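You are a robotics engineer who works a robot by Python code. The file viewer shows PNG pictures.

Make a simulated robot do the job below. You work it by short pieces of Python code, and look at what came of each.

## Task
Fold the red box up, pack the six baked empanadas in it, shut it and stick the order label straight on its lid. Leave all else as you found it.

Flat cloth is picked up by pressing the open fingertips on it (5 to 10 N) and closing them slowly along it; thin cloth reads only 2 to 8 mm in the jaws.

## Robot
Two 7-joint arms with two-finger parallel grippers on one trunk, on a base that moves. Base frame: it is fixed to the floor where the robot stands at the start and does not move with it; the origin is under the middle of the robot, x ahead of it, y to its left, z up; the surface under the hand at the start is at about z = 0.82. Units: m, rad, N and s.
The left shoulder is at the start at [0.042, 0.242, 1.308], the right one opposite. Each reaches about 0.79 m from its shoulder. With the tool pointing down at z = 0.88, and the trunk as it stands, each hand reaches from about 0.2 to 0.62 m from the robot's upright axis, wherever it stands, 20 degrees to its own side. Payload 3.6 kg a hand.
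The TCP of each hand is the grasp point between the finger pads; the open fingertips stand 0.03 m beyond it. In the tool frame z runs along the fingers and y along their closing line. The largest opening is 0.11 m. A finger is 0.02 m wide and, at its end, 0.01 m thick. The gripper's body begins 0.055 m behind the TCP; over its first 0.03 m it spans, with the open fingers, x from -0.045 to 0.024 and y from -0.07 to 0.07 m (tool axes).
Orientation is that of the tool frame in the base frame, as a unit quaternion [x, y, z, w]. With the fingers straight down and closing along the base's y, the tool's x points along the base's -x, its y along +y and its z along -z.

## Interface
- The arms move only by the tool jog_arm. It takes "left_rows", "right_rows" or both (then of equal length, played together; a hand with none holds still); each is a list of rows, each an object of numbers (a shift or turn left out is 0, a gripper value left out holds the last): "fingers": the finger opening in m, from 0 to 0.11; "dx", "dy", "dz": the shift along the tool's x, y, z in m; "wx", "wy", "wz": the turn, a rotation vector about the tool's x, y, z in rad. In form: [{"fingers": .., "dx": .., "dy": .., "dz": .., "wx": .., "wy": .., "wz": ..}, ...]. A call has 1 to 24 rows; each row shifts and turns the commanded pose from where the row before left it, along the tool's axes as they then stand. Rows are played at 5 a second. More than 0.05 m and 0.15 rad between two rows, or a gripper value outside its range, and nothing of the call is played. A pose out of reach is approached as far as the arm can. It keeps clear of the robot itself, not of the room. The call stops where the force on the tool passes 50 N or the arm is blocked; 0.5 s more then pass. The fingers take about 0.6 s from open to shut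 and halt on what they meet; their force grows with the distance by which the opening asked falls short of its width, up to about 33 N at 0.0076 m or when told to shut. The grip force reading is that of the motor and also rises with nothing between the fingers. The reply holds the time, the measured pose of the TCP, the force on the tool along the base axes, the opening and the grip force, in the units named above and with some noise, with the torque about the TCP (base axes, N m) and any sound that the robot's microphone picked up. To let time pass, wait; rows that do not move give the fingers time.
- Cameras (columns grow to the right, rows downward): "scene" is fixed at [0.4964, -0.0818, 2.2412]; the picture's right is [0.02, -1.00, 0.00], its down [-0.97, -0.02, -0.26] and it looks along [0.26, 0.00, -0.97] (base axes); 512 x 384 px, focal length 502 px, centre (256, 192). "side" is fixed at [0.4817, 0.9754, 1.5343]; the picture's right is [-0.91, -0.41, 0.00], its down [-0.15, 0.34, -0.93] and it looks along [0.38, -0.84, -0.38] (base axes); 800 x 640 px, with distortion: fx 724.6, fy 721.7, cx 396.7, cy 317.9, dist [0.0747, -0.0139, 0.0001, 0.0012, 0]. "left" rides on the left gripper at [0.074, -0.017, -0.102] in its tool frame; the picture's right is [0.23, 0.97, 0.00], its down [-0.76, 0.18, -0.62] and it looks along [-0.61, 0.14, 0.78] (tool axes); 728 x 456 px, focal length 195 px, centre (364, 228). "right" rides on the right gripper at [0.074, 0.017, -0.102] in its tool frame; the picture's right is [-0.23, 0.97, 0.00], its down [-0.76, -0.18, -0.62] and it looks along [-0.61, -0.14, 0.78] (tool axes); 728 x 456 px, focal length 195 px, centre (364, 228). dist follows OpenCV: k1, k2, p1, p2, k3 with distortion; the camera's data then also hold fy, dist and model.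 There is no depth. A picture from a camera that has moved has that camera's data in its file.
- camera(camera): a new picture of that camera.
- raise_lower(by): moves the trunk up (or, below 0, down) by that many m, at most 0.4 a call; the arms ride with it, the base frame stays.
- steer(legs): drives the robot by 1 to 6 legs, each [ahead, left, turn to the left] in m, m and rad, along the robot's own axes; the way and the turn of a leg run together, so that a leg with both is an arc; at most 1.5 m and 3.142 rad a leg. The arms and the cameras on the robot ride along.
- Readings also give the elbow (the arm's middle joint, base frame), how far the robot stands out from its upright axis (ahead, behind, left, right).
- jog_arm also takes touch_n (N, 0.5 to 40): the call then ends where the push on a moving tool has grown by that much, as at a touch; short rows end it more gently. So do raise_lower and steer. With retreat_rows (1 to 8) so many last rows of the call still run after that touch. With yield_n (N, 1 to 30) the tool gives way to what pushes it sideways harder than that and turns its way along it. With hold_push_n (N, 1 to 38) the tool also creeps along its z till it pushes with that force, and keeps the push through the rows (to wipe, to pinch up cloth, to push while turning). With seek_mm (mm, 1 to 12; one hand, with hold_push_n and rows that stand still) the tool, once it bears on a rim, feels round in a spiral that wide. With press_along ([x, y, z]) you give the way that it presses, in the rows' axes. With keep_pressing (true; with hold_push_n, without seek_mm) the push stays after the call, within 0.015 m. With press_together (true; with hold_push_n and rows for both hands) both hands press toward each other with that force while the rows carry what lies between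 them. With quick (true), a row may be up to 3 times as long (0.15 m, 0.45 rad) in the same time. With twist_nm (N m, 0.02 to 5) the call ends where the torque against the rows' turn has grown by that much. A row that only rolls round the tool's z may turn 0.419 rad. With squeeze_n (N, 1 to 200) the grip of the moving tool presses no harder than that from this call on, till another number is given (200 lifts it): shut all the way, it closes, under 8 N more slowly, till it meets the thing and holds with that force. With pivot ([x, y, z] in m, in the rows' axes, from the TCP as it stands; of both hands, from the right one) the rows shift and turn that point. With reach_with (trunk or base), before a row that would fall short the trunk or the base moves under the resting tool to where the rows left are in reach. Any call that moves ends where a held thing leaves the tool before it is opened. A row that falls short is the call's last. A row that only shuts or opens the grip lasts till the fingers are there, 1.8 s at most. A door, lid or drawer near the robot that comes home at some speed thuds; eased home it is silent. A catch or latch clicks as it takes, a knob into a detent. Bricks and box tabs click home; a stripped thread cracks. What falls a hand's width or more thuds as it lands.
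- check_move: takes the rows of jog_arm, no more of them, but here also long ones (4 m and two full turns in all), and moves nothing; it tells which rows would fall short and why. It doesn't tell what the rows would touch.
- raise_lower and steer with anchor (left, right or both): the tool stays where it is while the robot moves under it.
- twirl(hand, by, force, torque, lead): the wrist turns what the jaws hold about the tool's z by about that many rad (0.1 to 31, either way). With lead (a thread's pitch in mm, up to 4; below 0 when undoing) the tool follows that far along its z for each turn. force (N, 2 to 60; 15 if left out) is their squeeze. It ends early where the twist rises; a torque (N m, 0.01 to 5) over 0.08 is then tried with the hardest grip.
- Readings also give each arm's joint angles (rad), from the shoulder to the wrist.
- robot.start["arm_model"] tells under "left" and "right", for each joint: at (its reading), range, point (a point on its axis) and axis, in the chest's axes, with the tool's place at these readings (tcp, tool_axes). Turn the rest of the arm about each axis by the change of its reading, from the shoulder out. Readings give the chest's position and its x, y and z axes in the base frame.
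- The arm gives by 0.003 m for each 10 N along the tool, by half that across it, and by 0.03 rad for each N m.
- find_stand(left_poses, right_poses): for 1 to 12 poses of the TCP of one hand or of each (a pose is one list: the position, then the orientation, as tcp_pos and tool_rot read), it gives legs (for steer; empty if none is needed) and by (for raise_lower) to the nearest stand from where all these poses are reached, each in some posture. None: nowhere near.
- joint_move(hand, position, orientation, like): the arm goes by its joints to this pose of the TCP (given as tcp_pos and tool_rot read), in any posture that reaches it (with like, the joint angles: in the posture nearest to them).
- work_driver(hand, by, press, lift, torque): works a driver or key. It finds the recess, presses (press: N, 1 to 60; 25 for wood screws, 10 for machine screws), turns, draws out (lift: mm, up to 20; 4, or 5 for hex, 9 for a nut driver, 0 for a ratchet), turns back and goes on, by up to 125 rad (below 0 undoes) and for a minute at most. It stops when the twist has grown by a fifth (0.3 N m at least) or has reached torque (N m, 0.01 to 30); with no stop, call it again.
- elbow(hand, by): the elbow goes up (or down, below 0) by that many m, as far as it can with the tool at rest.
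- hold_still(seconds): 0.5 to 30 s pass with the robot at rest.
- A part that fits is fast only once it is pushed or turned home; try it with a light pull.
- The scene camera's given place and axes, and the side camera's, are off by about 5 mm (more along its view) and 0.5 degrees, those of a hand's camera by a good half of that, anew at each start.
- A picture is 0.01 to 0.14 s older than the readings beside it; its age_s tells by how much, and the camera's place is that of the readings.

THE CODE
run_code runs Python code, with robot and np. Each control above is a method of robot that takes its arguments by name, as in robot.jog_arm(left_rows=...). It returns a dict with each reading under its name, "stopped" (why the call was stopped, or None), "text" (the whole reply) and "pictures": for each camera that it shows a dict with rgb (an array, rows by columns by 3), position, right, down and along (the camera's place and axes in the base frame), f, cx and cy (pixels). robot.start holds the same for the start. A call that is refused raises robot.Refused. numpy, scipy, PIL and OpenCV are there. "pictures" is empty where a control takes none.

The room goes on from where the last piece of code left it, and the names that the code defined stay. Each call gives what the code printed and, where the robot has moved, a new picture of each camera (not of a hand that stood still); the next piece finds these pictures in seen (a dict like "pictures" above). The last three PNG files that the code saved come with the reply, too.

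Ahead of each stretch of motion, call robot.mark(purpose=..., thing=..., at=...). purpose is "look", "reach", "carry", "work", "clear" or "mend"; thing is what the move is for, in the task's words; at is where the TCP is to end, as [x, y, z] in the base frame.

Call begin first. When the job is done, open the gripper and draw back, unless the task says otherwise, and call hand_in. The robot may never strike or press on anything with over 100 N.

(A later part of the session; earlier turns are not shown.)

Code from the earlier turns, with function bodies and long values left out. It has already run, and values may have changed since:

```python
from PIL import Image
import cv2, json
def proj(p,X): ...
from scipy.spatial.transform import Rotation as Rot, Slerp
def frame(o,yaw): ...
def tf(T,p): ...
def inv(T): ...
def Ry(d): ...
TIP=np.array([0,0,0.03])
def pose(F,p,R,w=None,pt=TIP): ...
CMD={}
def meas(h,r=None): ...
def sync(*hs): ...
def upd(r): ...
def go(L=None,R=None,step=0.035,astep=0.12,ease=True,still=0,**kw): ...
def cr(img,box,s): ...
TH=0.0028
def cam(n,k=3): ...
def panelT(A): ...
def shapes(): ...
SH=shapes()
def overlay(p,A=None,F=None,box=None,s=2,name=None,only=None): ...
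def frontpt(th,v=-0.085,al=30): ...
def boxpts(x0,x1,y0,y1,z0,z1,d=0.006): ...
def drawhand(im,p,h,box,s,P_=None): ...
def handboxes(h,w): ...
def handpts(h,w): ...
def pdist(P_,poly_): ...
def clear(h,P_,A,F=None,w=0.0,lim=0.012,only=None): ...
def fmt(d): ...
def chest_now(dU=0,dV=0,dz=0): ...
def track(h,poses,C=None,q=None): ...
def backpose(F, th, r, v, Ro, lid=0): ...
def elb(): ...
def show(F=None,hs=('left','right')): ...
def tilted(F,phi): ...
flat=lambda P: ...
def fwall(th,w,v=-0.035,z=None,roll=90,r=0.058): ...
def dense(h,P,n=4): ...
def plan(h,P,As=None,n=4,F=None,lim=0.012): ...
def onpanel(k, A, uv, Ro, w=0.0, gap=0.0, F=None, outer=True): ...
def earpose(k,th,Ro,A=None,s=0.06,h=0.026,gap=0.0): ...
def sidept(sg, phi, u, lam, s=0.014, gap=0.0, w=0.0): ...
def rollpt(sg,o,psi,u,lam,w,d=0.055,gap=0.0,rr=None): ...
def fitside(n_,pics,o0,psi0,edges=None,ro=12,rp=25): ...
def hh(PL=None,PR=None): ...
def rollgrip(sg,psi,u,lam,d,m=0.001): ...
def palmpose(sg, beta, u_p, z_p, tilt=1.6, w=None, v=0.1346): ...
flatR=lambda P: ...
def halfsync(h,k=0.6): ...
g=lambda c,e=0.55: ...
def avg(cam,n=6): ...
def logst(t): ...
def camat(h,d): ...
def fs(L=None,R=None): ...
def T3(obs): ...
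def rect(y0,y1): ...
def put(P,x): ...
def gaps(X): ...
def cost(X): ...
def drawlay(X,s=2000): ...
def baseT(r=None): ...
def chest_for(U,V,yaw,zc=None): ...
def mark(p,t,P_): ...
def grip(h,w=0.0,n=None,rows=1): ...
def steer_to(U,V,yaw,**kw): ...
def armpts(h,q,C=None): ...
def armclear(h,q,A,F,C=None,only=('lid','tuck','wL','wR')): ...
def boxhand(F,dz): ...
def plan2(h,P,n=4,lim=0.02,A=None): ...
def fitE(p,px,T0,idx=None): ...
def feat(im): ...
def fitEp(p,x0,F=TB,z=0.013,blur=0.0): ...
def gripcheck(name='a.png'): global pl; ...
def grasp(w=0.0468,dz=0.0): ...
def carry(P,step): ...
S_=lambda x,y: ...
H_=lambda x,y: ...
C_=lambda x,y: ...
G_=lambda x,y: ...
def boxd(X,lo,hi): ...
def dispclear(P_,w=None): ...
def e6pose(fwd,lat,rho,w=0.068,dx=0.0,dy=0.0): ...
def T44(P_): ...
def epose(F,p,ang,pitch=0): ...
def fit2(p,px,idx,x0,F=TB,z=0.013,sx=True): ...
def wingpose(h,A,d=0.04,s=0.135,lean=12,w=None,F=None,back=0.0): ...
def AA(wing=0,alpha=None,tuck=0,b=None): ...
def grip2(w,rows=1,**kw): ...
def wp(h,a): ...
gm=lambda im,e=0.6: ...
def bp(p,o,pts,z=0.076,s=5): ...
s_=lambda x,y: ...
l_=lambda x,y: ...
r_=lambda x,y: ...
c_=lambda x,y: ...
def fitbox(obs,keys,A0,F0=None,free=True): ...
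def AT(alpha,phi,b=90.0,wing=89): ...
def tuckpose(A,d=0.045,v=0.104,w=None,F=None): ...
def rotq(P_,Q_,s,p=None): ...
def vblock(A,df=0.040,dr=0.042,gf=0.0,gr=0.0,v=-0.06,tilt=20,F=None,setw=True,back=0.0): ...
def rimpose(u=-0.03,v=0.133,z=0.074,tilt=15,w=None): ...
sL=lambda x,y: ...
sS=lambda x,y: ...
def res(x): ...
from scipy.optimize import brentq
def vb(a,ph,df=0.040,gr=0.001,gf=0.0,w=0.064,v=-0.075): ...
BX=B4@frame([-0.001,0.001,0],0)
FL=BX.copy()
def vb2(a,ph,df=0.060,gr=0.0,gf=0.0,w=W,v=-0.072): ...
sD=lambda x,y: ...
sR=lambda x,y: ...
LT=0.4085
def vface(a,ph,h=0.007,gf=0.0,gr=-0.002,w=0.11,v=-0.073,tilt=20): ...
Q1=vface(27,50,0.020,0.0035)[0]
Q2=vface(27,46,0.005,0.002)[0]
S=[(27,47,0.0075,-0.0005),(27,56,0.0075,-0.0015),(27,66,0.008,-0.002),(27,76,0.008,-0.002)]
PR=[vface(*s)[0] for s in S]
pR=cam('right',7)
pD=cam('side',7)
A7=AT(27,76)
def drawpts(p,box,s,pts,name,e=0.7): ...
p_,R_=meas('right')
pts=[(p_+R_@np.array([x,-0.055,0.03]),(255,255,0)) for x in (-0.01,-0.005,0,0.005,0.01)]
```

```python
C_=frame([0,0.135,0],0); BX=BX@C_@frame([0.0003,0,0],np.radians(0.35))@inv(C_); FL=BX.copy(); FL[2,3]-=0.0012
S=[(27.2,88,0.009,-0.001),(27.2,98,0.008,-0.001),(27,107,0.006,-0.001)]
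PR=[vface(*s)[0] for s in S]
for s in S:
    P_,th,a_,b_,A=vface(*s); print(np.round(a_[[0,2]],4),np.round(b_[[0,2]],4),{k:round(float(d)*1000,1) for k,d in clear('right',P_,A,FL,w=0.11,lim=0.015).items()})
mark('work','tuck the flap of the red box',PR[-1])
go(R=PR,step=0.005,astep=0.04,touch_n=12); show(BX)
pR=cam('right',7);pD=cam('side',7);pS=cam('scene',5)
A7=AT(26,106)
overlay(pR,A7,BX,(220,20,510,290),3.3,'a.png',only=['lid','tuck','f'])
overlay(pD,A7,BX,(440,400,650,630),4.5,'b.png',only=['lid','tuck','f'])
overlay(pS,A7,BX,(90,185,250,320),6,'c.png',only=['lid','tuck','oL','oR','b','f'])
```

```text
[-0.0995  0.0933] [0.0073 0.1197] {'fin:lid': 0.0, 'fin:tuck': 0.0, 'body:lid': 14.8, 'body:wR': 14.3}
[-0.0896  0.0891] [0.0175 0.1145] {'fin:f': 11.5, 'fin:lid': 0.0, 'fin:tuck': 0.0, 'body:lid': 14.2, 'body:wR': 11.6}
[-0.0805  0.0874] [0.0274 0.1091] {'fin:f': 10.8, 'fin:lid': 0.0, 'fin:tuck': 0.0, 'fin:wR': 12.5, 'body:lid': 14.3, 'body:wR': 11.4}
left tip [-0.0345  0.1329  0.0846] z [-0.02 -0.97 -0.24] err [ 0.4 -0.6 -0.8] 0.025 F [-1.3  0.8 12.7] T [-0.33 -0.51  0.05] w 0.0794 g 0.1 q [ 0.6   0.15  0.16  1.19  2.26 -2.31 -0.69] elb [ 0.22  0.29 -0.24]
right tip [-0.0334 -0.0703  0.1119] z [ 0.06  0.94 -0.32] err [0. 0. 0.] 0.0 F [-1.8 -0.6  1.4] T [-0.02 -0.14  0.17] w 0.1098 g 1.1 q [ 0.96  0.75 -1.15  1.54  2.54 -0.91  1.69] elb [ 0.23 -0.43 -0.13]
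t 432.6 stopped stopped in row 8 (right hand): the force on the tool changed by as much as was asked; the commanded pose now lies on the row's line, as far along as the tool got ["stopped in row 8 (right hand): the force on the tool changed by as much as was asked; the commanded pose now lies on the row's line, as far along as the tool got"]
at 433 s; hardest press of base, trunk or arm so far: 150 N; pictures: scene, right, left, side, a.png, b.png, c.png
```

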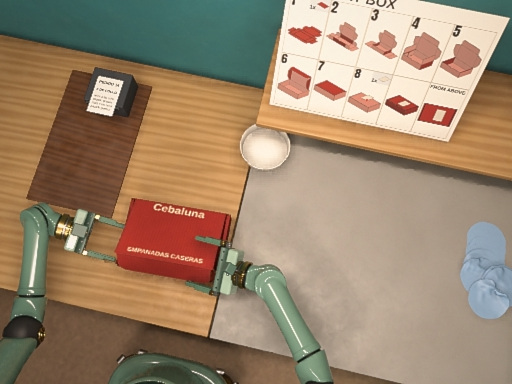

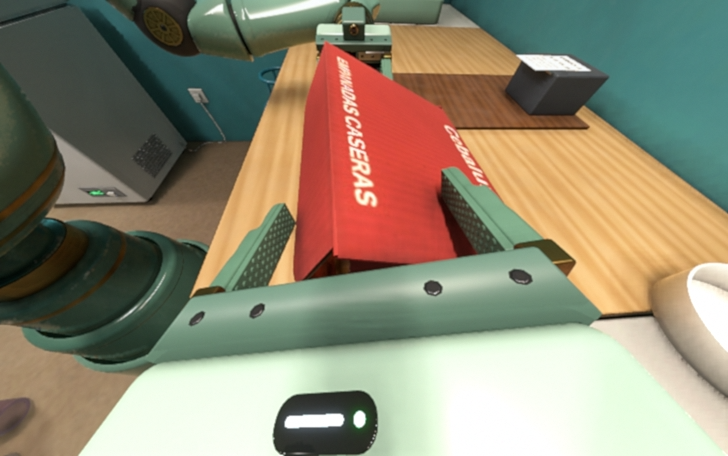

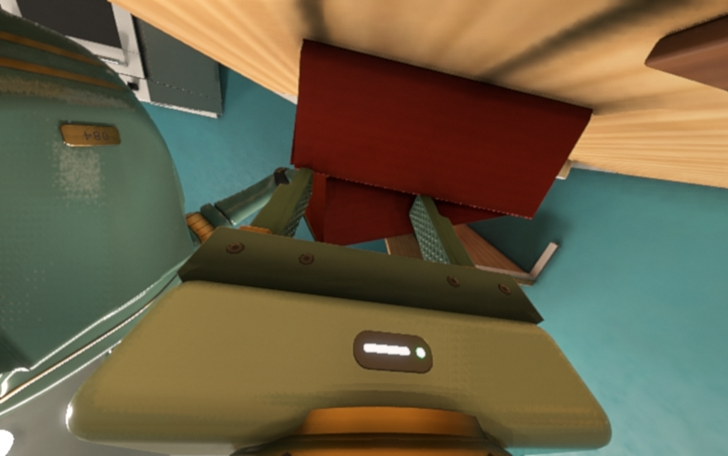

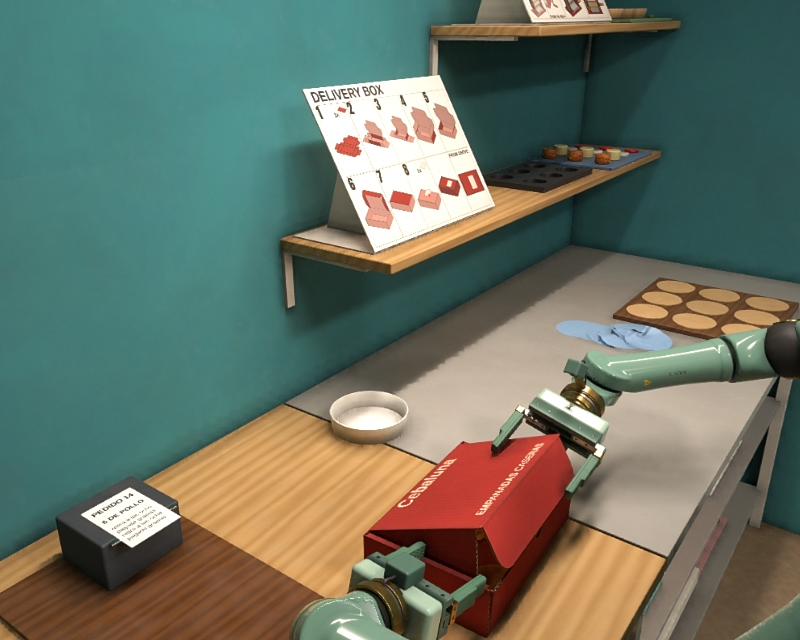

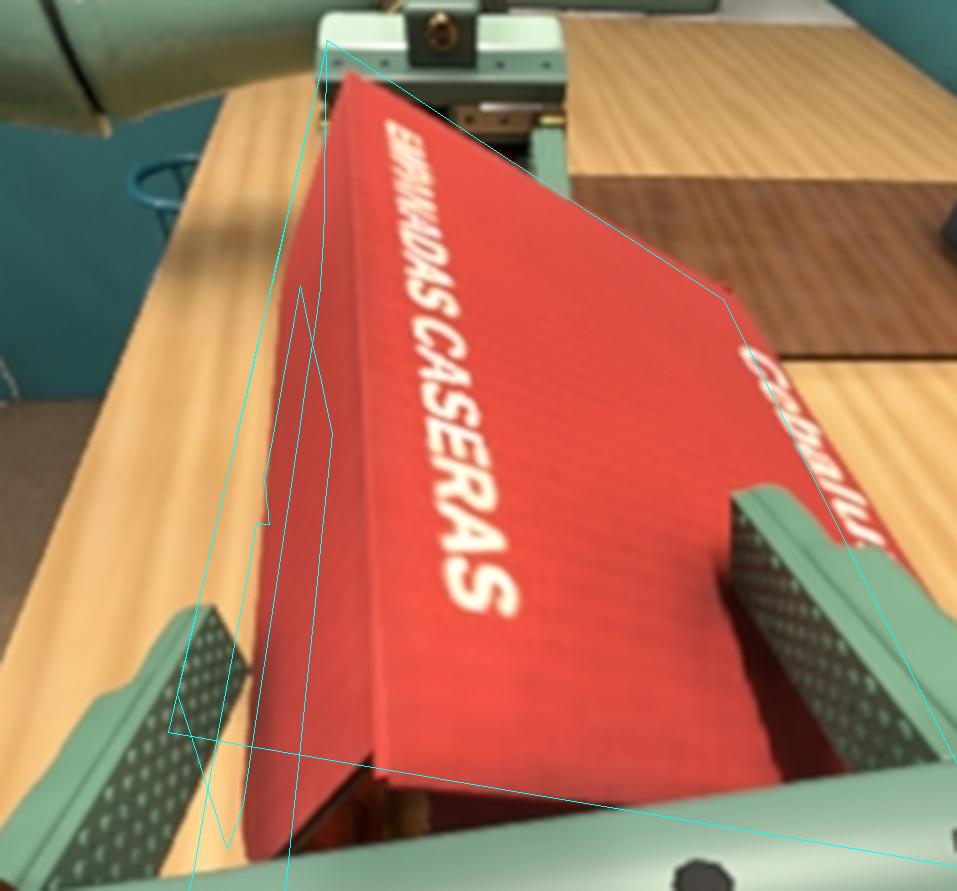

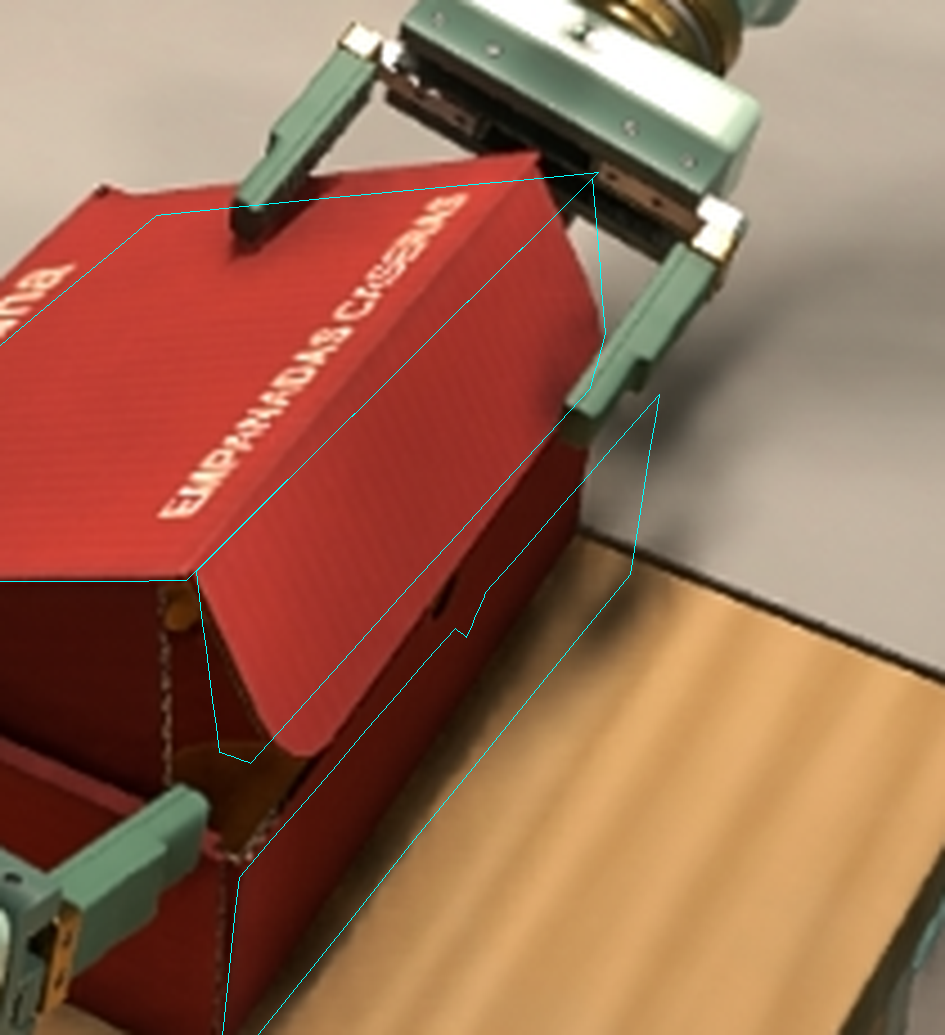

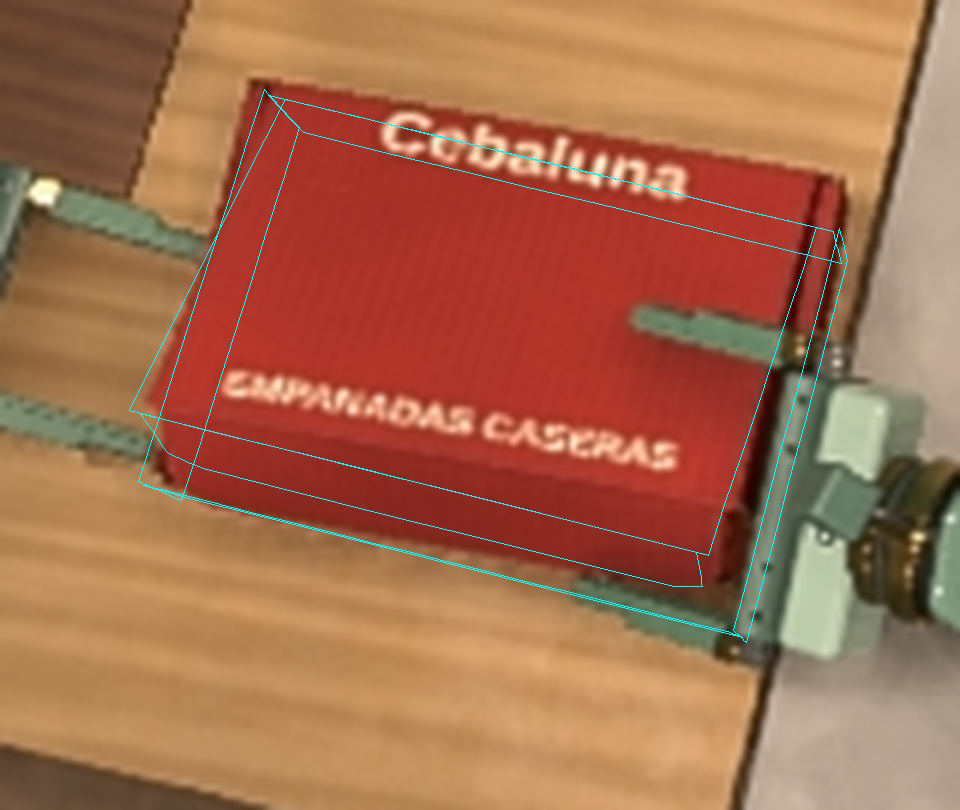

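```python
pL=cam('left',5)
sD=lambda x,y:(440+x/4.5,400+y/4.5); sR=lambda x,y:(220+x/3.3,20+y/3.3); sS=lambda x,y:(90+x/6,185+y/6)
obs=[(pD,'oR',[0.093,-0.2115,0],sD(103,186)),(pD,'lid',[0.343,-0.127,0],sD(538,153)),(pD,'lid',[0.343,0.127,0],sD(188,580)),(pD,'tuck',[LT,0.104,0],sD(322,752)),(pD,'oL',[-0.093,0.2115,0],sD(226,862)),(pD,'oR',[-0.093,-0.1375,0],sD(580,530)),(pD,'oL',[0.093,0.2115,0],(364,533)),
(pR,'lid',[0.343,0.127,0],sR(349,70)),(pR,'lid',[0.343,-0.127,0],sR(377,777)),(pR,'tuck',[LT,-0.104,0],sR(243,825)),
(pS,'oL',[0.093,0.2115,0],sS(250,77)),(pS,'oR',[0.093,-0.2115,0],sS(843,178)),(pS,'lid',[0.343,0.127,0],sS(148,403)),(pS,'lid',[0.343,-0.127,0],sS(737,508))]
A8,B8=fitbox(obs,['lid','tuck'],AT(25,85))
SH['tuck']=np.array([[0.343,-0.122,TH],[0.388,-0.122,TH],[0.403,-0.115,TH],[LT,-0.100,TH],[LT,0.100,TH],[0.403,0.115,TH],[0.388,0.122,TH],[0.343,0.122,TH]])
overlay(pR,A8,B8,(220,20,510,290),3.3,'a.png',only=['lid','tuck','f'])
overlay(pD,A8,B8,(350,400,650,640),3.5,'b.png',only=['lid','tuck','f','oL'])
overlay(pL,A8,B8,(260,20,610,260),3,'c.png',only=['oL','tuck','wL'])
p_,R_=meas('right'); T=panelT(A8)
for s in (1,-1):
    c=p_+R_@np.array([-0.01,s*0.055,0.0275]); print(s,'box',np.round(tf(inv(B8),c),4),'tuck',np.round(tf(inv(B8@T['tuck']),c)-[LT,0,0],4),'lid',np.round(tf(inv(B8@T['lid']),c)-[0.343,0,0],4))
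print(np.round(inv(B8)[:3,:3]@R_,3))
p_,R_=meas('left'); print([np.round(tf(inv(B8),p_+R_@np.array([0.01,s*0.045,0.0275])),4) for s in (1,-1)])
```

```text
box [15.1  -0.91  4.13] {'lid': 66.5, 'tuck': 88.0} alpha 23.5
[[0.1, -2.4], [0.8, 0.5], [-0.8, -1.0], [-0.5, 1.1], [-0.9, -1.4], [0.1, -0.9], [-1.2, 1.8], [-3.9, -1.6], [-0.6, 1.5], [-0.3, -1.0], [-0.1, -0.9], [1.4, -1.5], [0.4, 1.6], [-0.5, -0.2]]
1 box [ 0.0017 -0.0742  0.1173] tuck [-0.0708 -0.0742  0.0832] lid [-0.0806 -0.0742  0.0003]
-1 box [-0.1047 -0.0689  0.0899] tuck [-0.0003 -0.0689 -0.0011] lid [ 0.0061 -0.0689  0.0678]
[[-0.218  0.967  0.13 ]
 [ 0.344 -0.048  0.938]
 [ 0.913  0.249 -0.322]]
[array([0.0056, 0.1374, 0.0766]), array([-0.0839,  0.1463,  0.0743])]
at 433 s; hardest press of base, trunk or arm so far: 150 N; pictures: a.png, b.png, c.png
```

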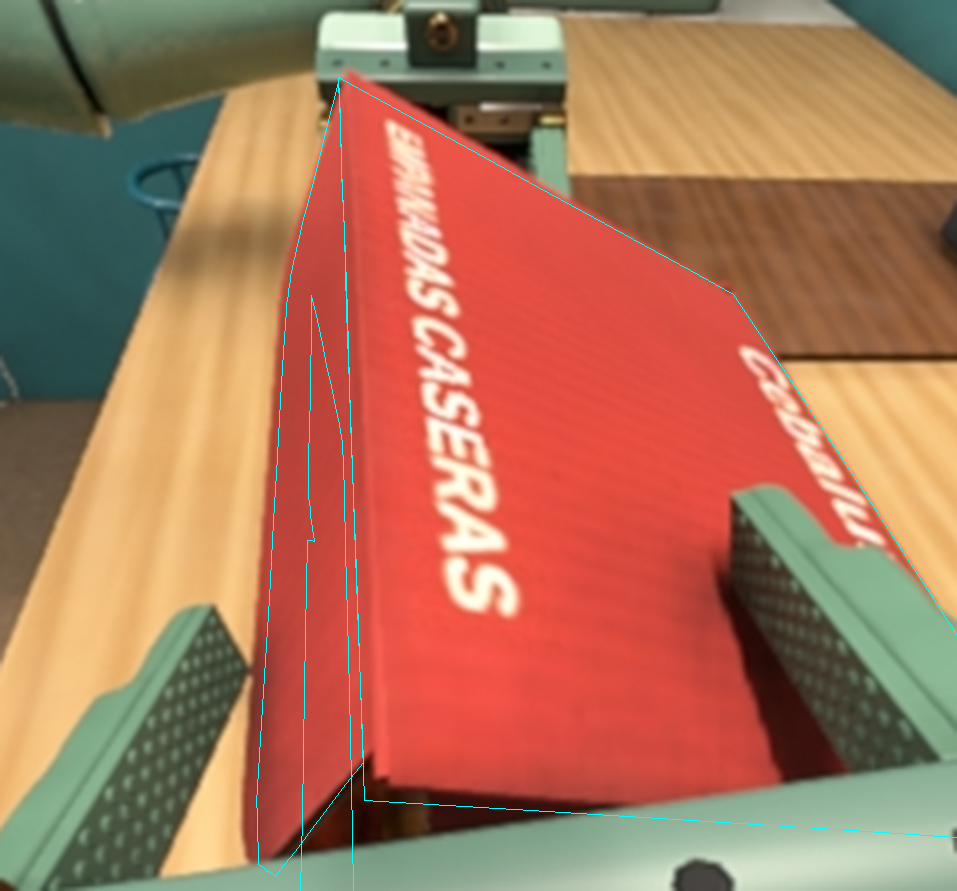

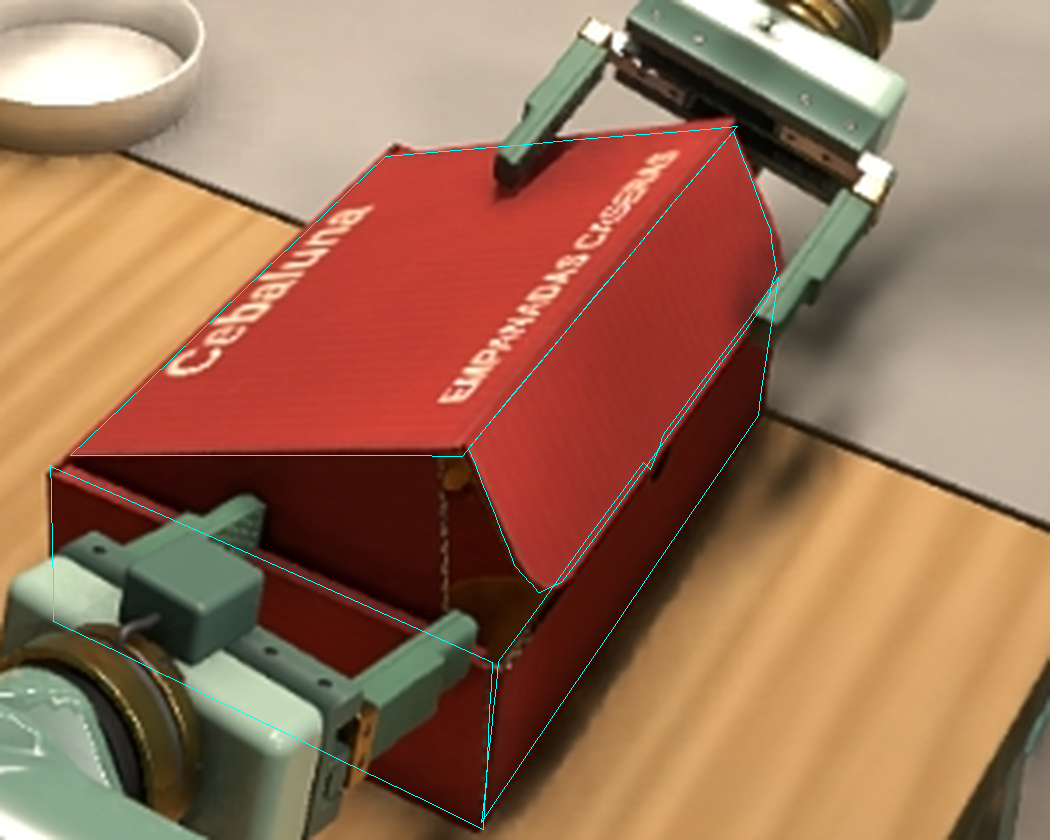

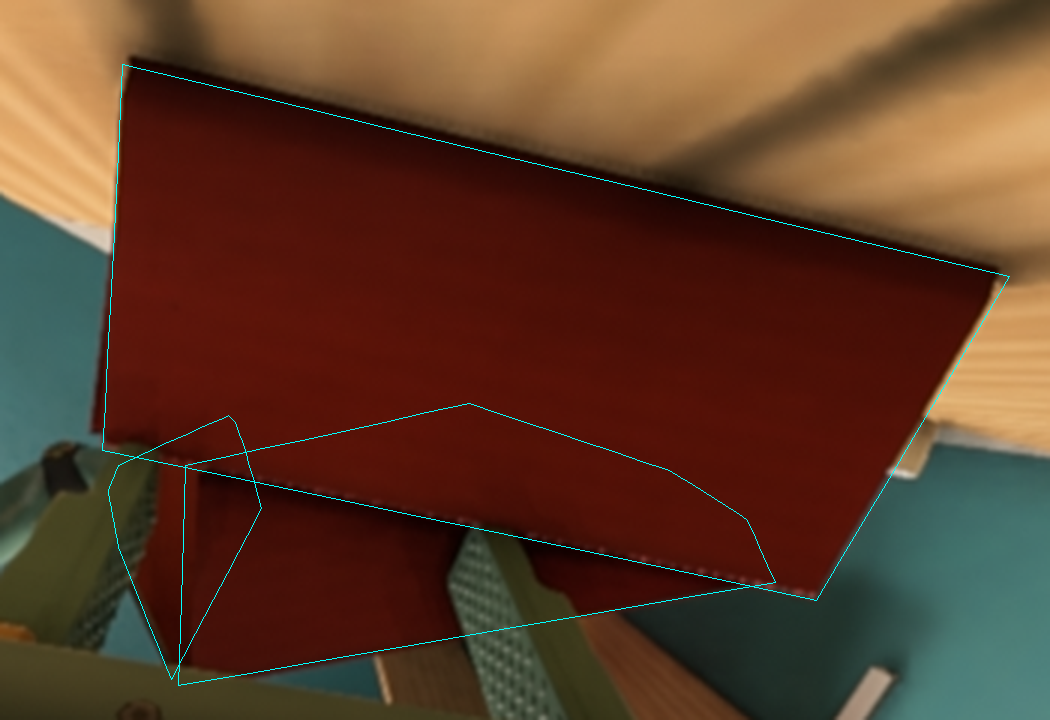

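```python
BX=B8.copy(); FL=BX.copy(); TZ=0.0275
p_,R_=meas('right'); Rb0=inv(BX)[:3,:3]@R_; b0=tf(inv(BX),p_+R_@np.array([-0.01,0.055,TZ])); th0=np.arctan2(Rb0[2,1],Rb0[0,1])
def pinch(a,ph,h=0.004,gf=0.0,dr=0.0806,gr=0.0,a_=None):
    A=AT(a,ph); T=panelT(A); b_=tf(T['lid'],[0.343-dr,b0[1],-gr]); E=tf(T['tuck'],[LT,b0[1],0]); th=th0
    if a_ is None:
        for _ in range(8):
            y=np.array([np.cos(th),0,np.sin(th)]); x=np.array([-np.sin(th),0,np.cos(th)])
            a2=(E-h*x-gf*y) if h>=0 else tf(T['tuck'],[LT+h,b0[1],-gf]); th=np.arctan2(*(b_-a2)[[2,0]])
    else: a2=np.array([a_[0],b0[1],a_[1]]); th=np.arctan2(*(b_-a2)[[2,0]])
    w=np.linalg.norm(b_-a2); Rm=Ry(-np.degrees(th-th0))@Rb0
    return pose(BX,b_,Rm,float(w),pt=[-0.01,w/2,TZ]),a2,b_,A,np.degrees(th)
def play(h,P,ws,**kw):
    p,Rm=CMD[h]; rows=[]
    for x,w in zip(P,ws):
        row=dict(zip(('dx','dy','dz','wx','wy','wz'),[float(a) for a in np.r_[Rm.T@(x[0]-p),Rot.from_matrix(Rm.T@x[1]).as_rotvec()]]))
        if w is not None: row['fingers']=float(w)
        rows.append(row); p,Rm=x[0],x[1]
    r=upd(robot.jog_arm(**{h+'_rows':rows},**kw)); CMD[h]=(p,Rm)
    if r['stopped']: sync(h)
    return r
print(np.degrees(th0), pinch(23.5,88,0,0.001)[0][2], np.round(pinch(23.5,88,0,0.001)[0][0]-p_,4))
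ws=[0.1066,0.1032,0.0998,0.0964,0.093,0.0896]; al=[24,24.6,25.2,25.6,25.9,26]; PP=[]
for w,a in zip(ws,al):
    ph=brentq(lambda f:pinch(a,f,0.004)[0][2]-w,80,120); P_,a2,b_,A,th=pinch(a,ph,0.004); PP.append(P_)
    print(w,a,round(ph,1),'th %.1f'%th,np.round(a2[[0,2]],4),np.round(b_[[0,2]],4),'edge',np.round(tf(panelT(A)['tuck'],[LT,0,0])[[0,2]],4),{k:round(float(d)*1000,1) for k,d in clear('right',P_,A,FL,lim=0.015).items()})
```

```text
14.450425262650997 0.11048924239763774 [-0.0001  0.     -0.0003]
0.1066 24 91.3 th 18.0 [-0.0991  0.0855] [0.0022 0.1184] edge [-0.1004  0.0893] {'fin:f': 9.2, 'fin:lid': 0.0, 'fin:tuck': 0.2, 'body:lid': 12.6, 'body:wR': 11.1}
0.1032 24.6 95.2 th 19.0 [-0.0949  0.0857] [0.0027 0.1193] edge [-0.0962  0.0895] {'fin:f': 8.0, 'fin:lid': 0.0, 'fin:tuck': 0.2, 'fin:wR': 14.7, 'body:lid': 11.9, 'body:wR': 10.8}
0.0998 25.2 98.9 th 20.0 [-0.0906  0.0862] [0.0032 0.1202] edge [-0.092   0.0899] {'fin:f': 6.9, 'fin:lid': 0.0, 'fin:tuck': 0.2, 'fin:wR': 14.3, 'body:lid': 11.3, 'body:wR': 10.7}
0.0964 25.6 102.6 th 21.0 [-0.0865  0.0862] [0.0035 0.1208] edge [-0.0879  0.09  ] {'fin:f': 6.5, 'fin:lid': 0.0, 'fin:tuck': 0.0, 'fin:wR': 13.8, 'body:lid': 10.9, 'body:wR': 10.6}
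0.093 25.9 106.1 th 22.2 [-0.0824  0.0862] [0.0037 0.1213] edge [-0.0839  0.0899] {'fin:f': 7.1, 'fin:lid': 0.0, 'fin:tuck': 0.2, 'fin:wR': 13.6, 'body:lid': 10.6, 'body:wR': 10.1}
0.0896 26 109.6 th 23.4 [-0.0784  0.0858] [0.0038 0.1215] edge [-0.08    0.0895] {'fin:f': 8.9, 'fin:lid': 0.0, 'fin:tuck': 0.3, 'fin:wR': 13.4, 'body:lid': 10.5, 'body:wR': 9.4}
at 433 s; hardest press of base, trunk or arm so far: 150 N; pictures: none, as the robot has not moved
```

```python
ws=[0.1063,0.1026,0.0989,0.0952,0.0915]; al=[24.1,24.8,25.4,25.8,26]; PP=[]
for w,a in zip(ws,al):
    ph=brentq(lambda f:pinch(a,f,0.004)[0][2]-w,80,120); PP.append(pinch(a,ph,0.004)[0])
mark('work','tuck the flap of the red box',PP[-1])
play('right',PP+[PP[-1]]*2,[None]+ws+[None]); show(BX)
pR=cam('right',7);pD=cam('side',7);pS=cam('scene',5);pL=cam('left',3)
A7=AT(26,ph)
overlay(pR,A7,BX,(220,20,510,290),3.3,'a.png',only=['lid','tuck','f'])
overlay(pD,A7,BX,(440,400,650,640),4.3,'b.png',only=['lid','tuck','f'])
overlay(pS,A7,BX,(90,185,250,320),6,'c.png',only=['lid','tuck','oL','oR','b','f'])
```

```text
left tip [-0.0396  0.137   0.0844] z [-0.09 -0.97 -0.24] err [ 0.6 -0.7 -0.9] 0.026 F [ 0.1  0.7 12.3] T [-0.39 -0.5   0.01] w 0.0794 g 0.1 q [ 0.6   0.15  0.16  1.19  2.26 -2.31 -0.69] elb [ 0.22  0.29 -0.24]
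right tip [-0.0414 -0.0662  0.1122] z [ 0.18  0.94 -0.3 ] err [-0.   0.1  0.5] 0.007 F [-0.8  1.2  1.5] T [ 0.02 -0.05  0.04] w 0.0927 g 4.0 q [ 0.92  0.73 -1.09  1.52  2.51 -0.89  1.55] elb [ 0.23 -0.43 -0.14]
t 434.6 stopped None []
at 435 s; hardest press of base, trunk or arm so far: 150 N; pictures: scene, right, side, a.png, b.png, c.png
```

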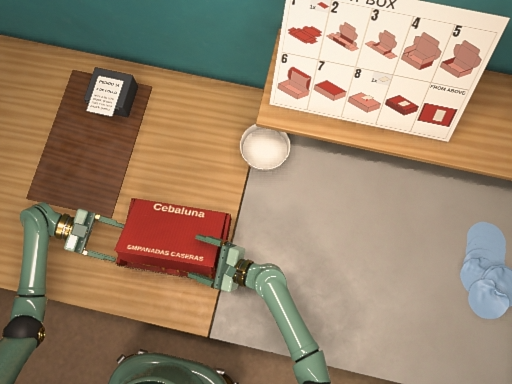

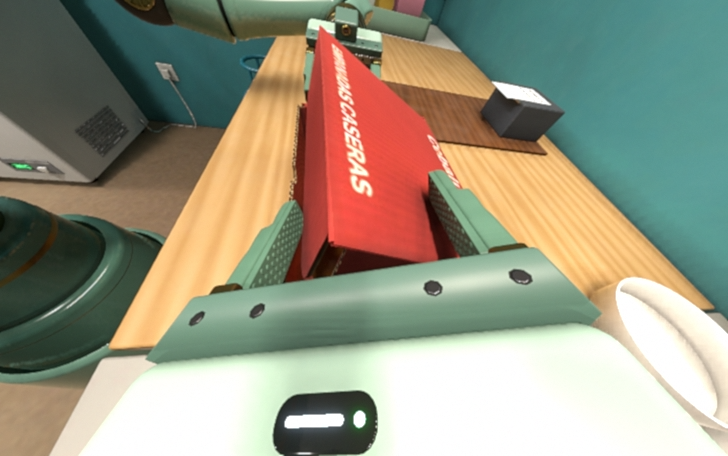

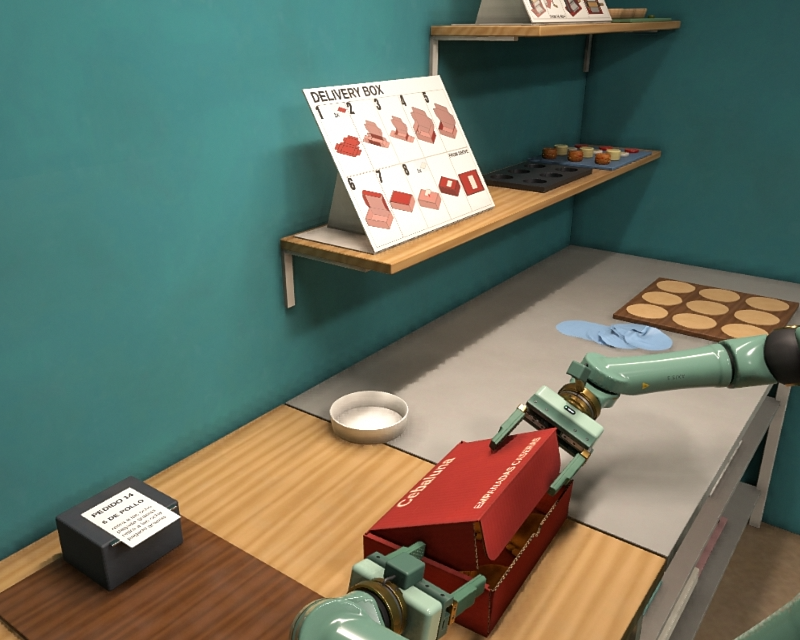

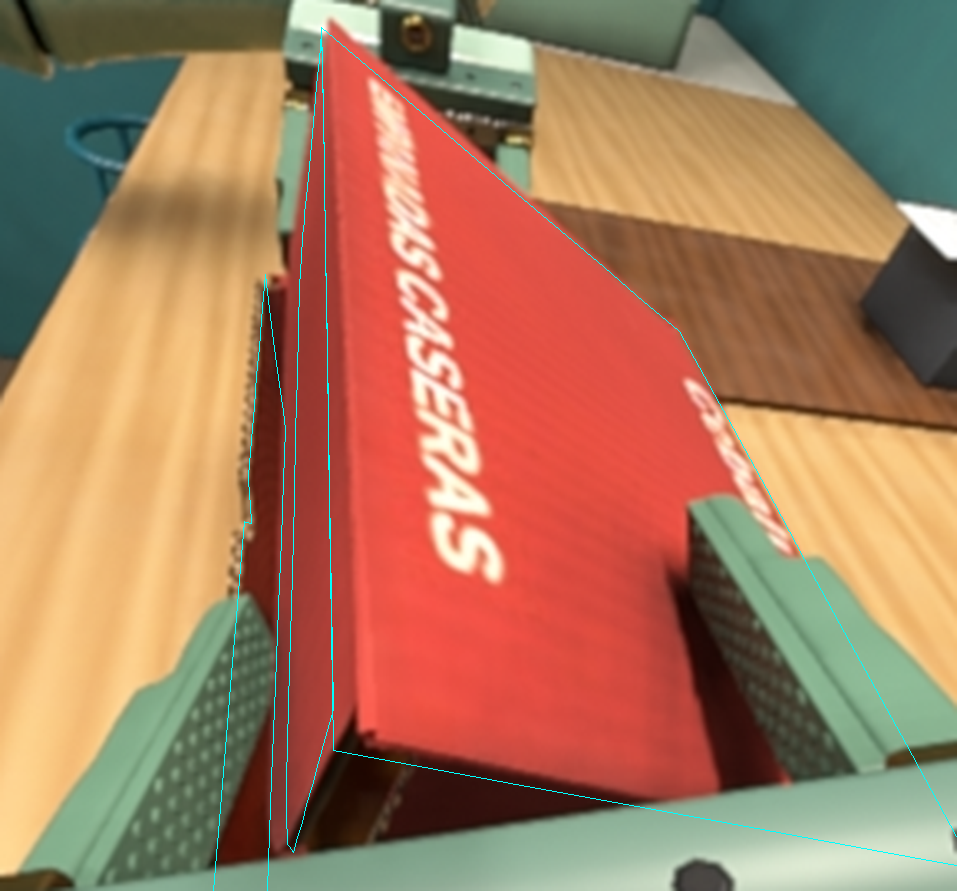

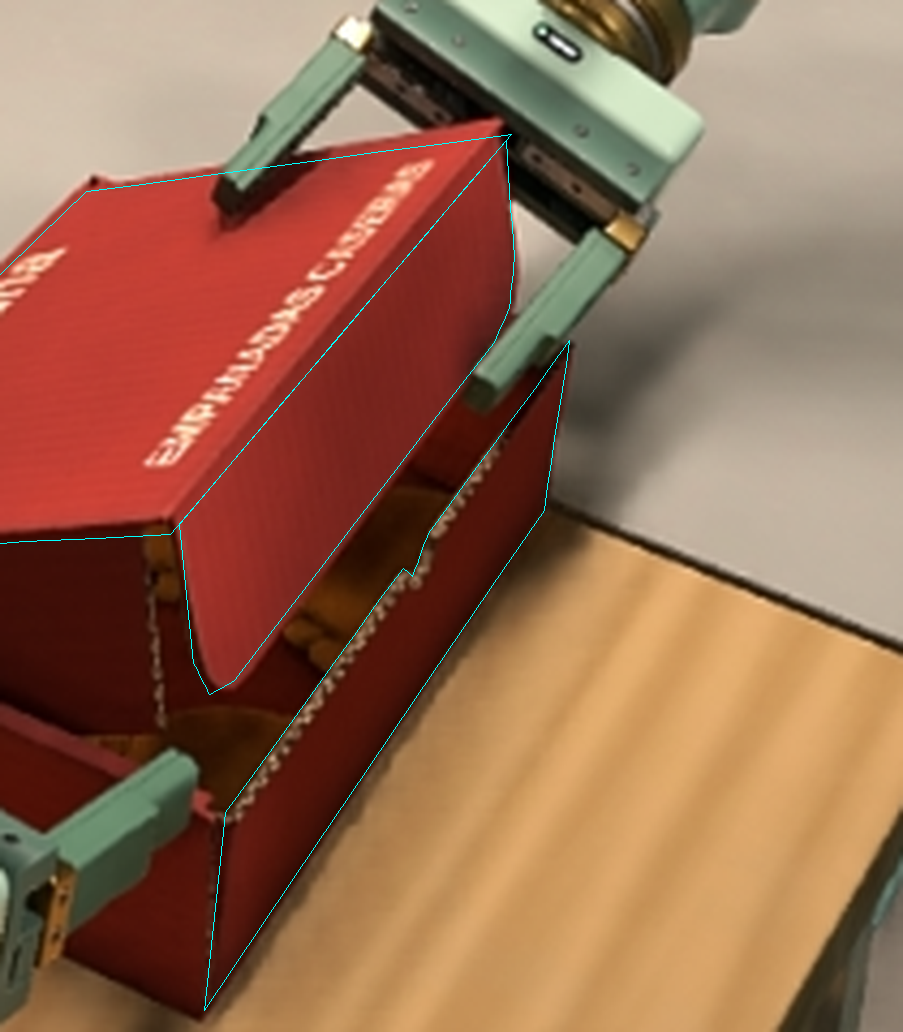

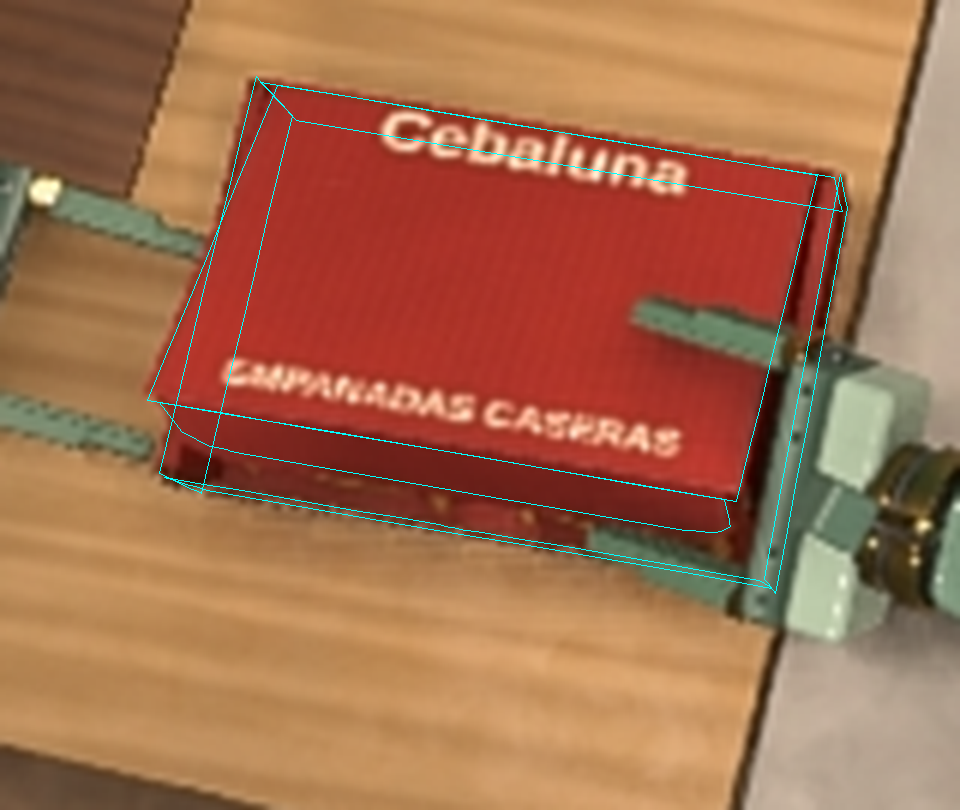

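```python
PP=[];ws=[]
for a,af in [(24.3,(-0.0805,0.086)),(22.5,(-0.0805,0.086)),(20.7,(-0.0812,0.086)),(19,(-0.0822,0.0862)),(17.3,(-0.0835,0.0865))]:
    P_,a2,b_,A,th=pinch(a,105,a_=af); T=panelT(A)
    ph=brentq(lambda f:tf(inv(panelT(AT(a,f))['tuck']),a2)[2],90,125); A=AT(a,ph)
    PP.append(P_); ws.append(P_[2])
    print(a,round(ph,1),'w %.4f th %.1f'%(P_[2],th),np.round(b_[[0,2]],4),'edge',np.round(tf(panelT(A)['tuck'],[LT,0,0])[[0,2]],4),{k:round(float(d)*1000,1) for k,d in clear('right',P_,A,FL,lim=0.015).items()})
```

```text
24.3 109.3 w 0.0892 th 21.6 [0.0025 0.1188] edge [-0.0806  0.0845] {'fin:f': 8.1, 'fin:lid': 0.0, 'fin:tuck': 0.0, 'fin:wR': 14.1, 'body:lid': 10.6, 'body:wR': 10.3}
22.5 109.2 w 0.0870 th 20.2 [0.0012 0.116 ] edge [-0.0809  0.0791] {'fin:f': 8.2, 'fin:lid': 0.0, 'fin:tuck': 0.0, 'fin:wR': 14.9, 'body:lid': 12.0, 'body:wR': 11.3}
20.7 108.6 w 0.0856 th 18.5 [-1.000e-04  1.132e-01] edge [-0.0817  0.0737] {'fin:f': 7.9, 'fin:lid': 0.0, 'fin:tuck': 0.0, 'body:lid': 12.9, 'body:wR': 12.0}
19 107.6 w 0.0846 th 16.7 [-0.0011  0.1105] edge [-0.0826  0.0687] {'fin:f': 7.7, 'fin:lid': 0.0, 'fin:tuck': 0.0, 'body:lid': 14.3, 'body:wR': 13.3}
17.3 106.2 w 0.0841 th 14.6 [-0.0021  0.1077] edge [-0.0839  0.0636] {'fin:f': 7.9, 'fin:lid': 0.0, 'fin:tuck': 0.0, 'body:wR': 14.6}
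at 435 s; hardest press of base, trunk or arm so far: 150 N; pictures: none, as the robot has not moved
```

```python
mark('work','shut the lid of the red box',PP[-1])
play('right',PP+[PP[-1]],[None,0.088,None,0.0845,None,None]); show(BX)
pR=cam('right',7);pD=cam('side',7);pS=cam('scene',5)
A7=AT(17.3,105)
overlay(pR,A7,BX,(220,20,510,290),3.3,'a.png',only=['lid','tuck','f'])
Image.fromarray(cr(gm(pD['rgb'],0.75),(350,400,650,640),3.5)).save('b.png')
```

```text
left tip [-0.0397  0.1366  0.0845] z [-0.09 -0.97 -0.24] err [ 0.4 -1.1 -0.9] 0.025 F [ 0.5  0.3 12.4] T [-0.39 -0.5   0.05] w 0.0796 g 0.3 q [ 0.6   0.15  0.16  1.19  2.26 -2.31 -0.69] elb [ 0.22  0.29 -0.24]
right tip [-0.0449 -0.0665  0.108 ] z [ 0.14  0.94 -0.32] err [-0.6 -0.1  2.5] 0.011 F [-3.  -0.1  4.9] T [ 0.12 -0.29  0.03] w 0.0849 g 3.5 q [ 0.95  0.73 -1.14  1.49  2.54 -0.93  1.67] elb [ 0.23 -0.43 -0.13]
t 436.0 stopped None []
at 436 s; hardest press of base, trunk or arm so far: 150 N; pictures: scene, right, side, a.png, b.png
```

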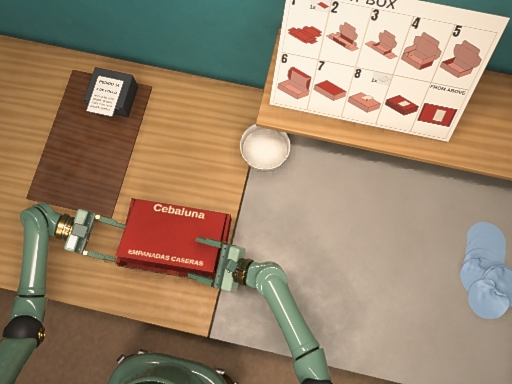

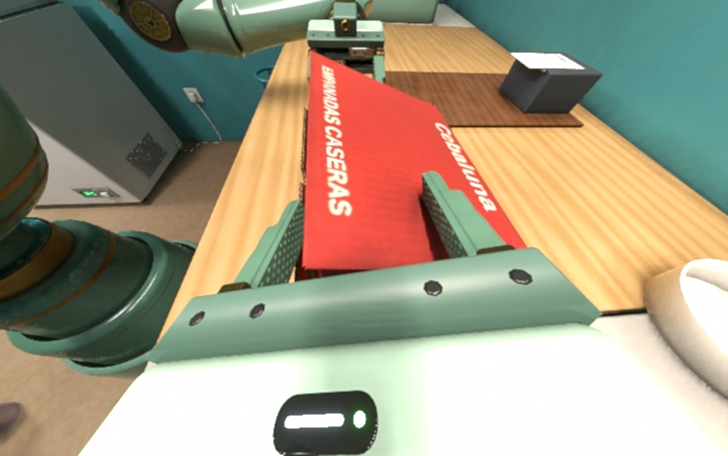

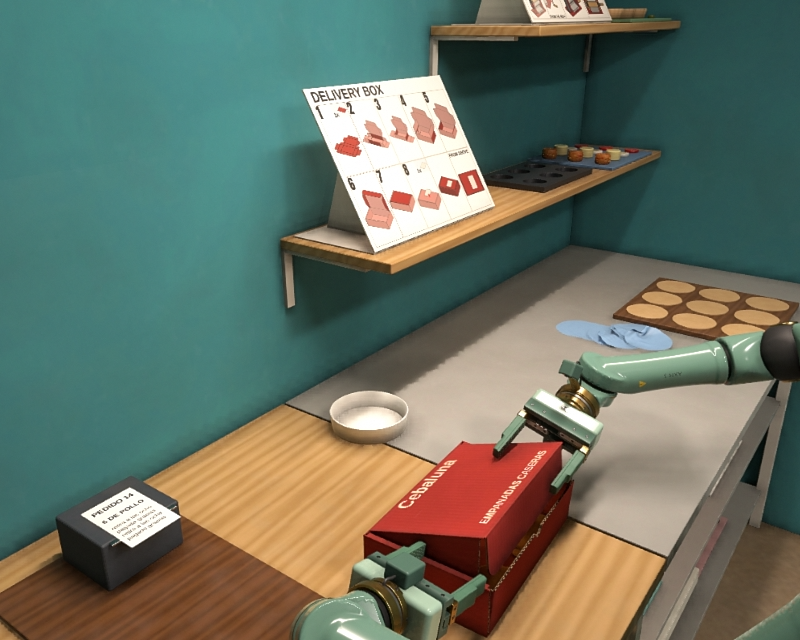

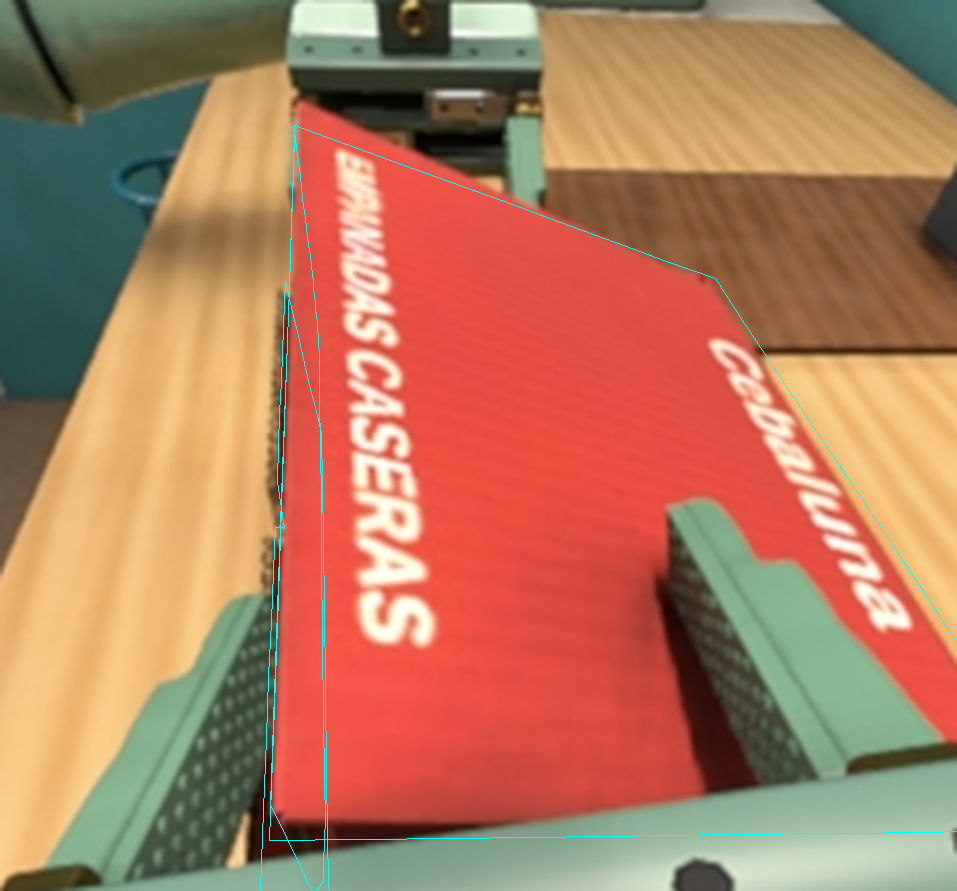

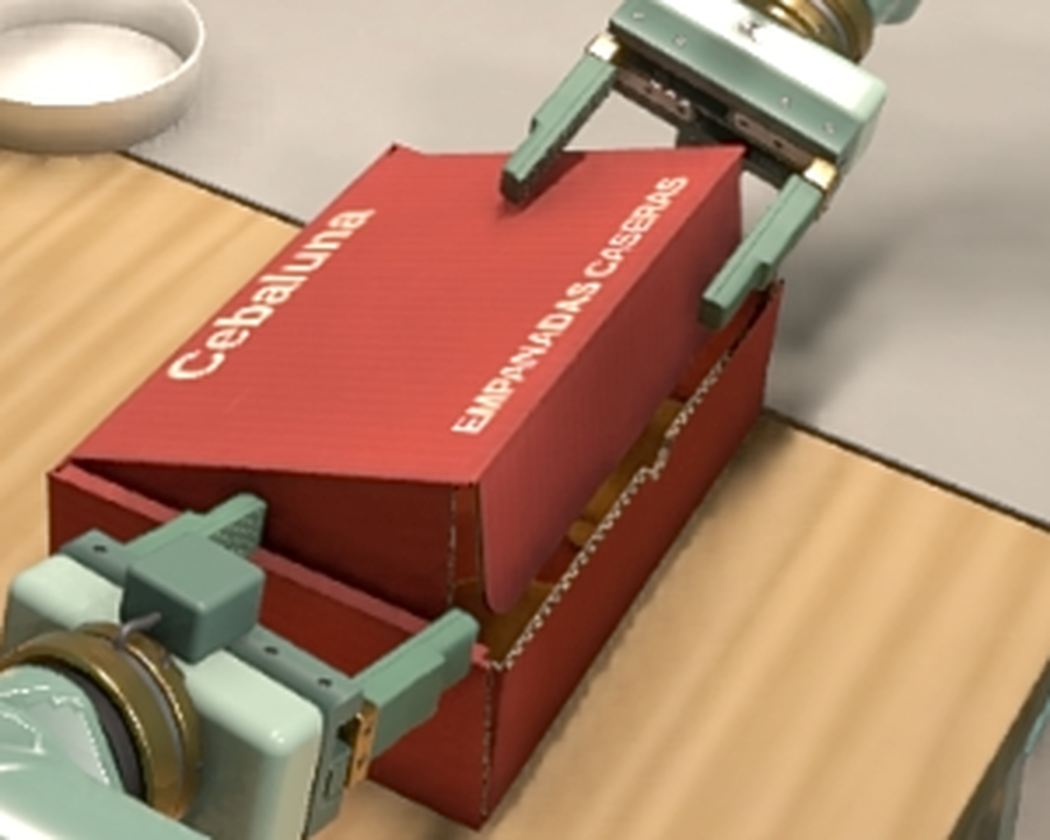

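```python
PP=[]
for a,af in [(15.6,(-0.0832,0.0865)),(14,(-0.0840,0.0865)),(12.5,(-0.0850,0.0868))]:
    P_,a2,b_,A,th=pinch(a,105,a_=af); PP.append(P_); print(a,round(P_[2],4),np.round(b_[[0,2]],4))
mark('work','shut the lid of the red box',PP[-1])
play('right',PP+[PP[-1]],[0.0812,None,None,None]); show(BX)
pR=cam('right',5);pD=cam('side',5)
Image.fromarray(cr(gm(pD['rgb'],0.75),(350,400,650,640),3.5)).save('b.png')
```

```text
15.6 0.0823 [-0.003  0.105]
14 0.0817 [-0.0038  0.1023]
12.5 0.0816 [-0.0045  0.0998]
left tip [-0.0399  0.1365  0.0845] z [-0.09 -0.97 -0.24] err [ 0.3 -1.2 -0.8] 0.025 F [-0.3 -0.2 11.8] T [-0.35 -0.44  0.03] w 0.0795 g 0.1 q [ 0.6   0.15  0.16  1.19  2.26 -2.31 -0.69] elb [ 0.22  0.29 -0.24]
right tip [-0.0472 -0.067   0.105 ] z [ 0.1   0.94 -0.33] err [-1.5 -0.6  3.1] 0.006 F [-4.  -2.   5.7] T [ 0.11 -0.35  0.05] w 0.0818 g 3.3 q [ 0.96  0.7  -1.13  1.45  2.55 -1.    1.78] elb [ 0.23 -0.43 -0.13]
t 436.9 stopped None []
at 437 s; hardest press of base, trunk or arm so far: 150 N; pictures: scene, right, side, b.png
```

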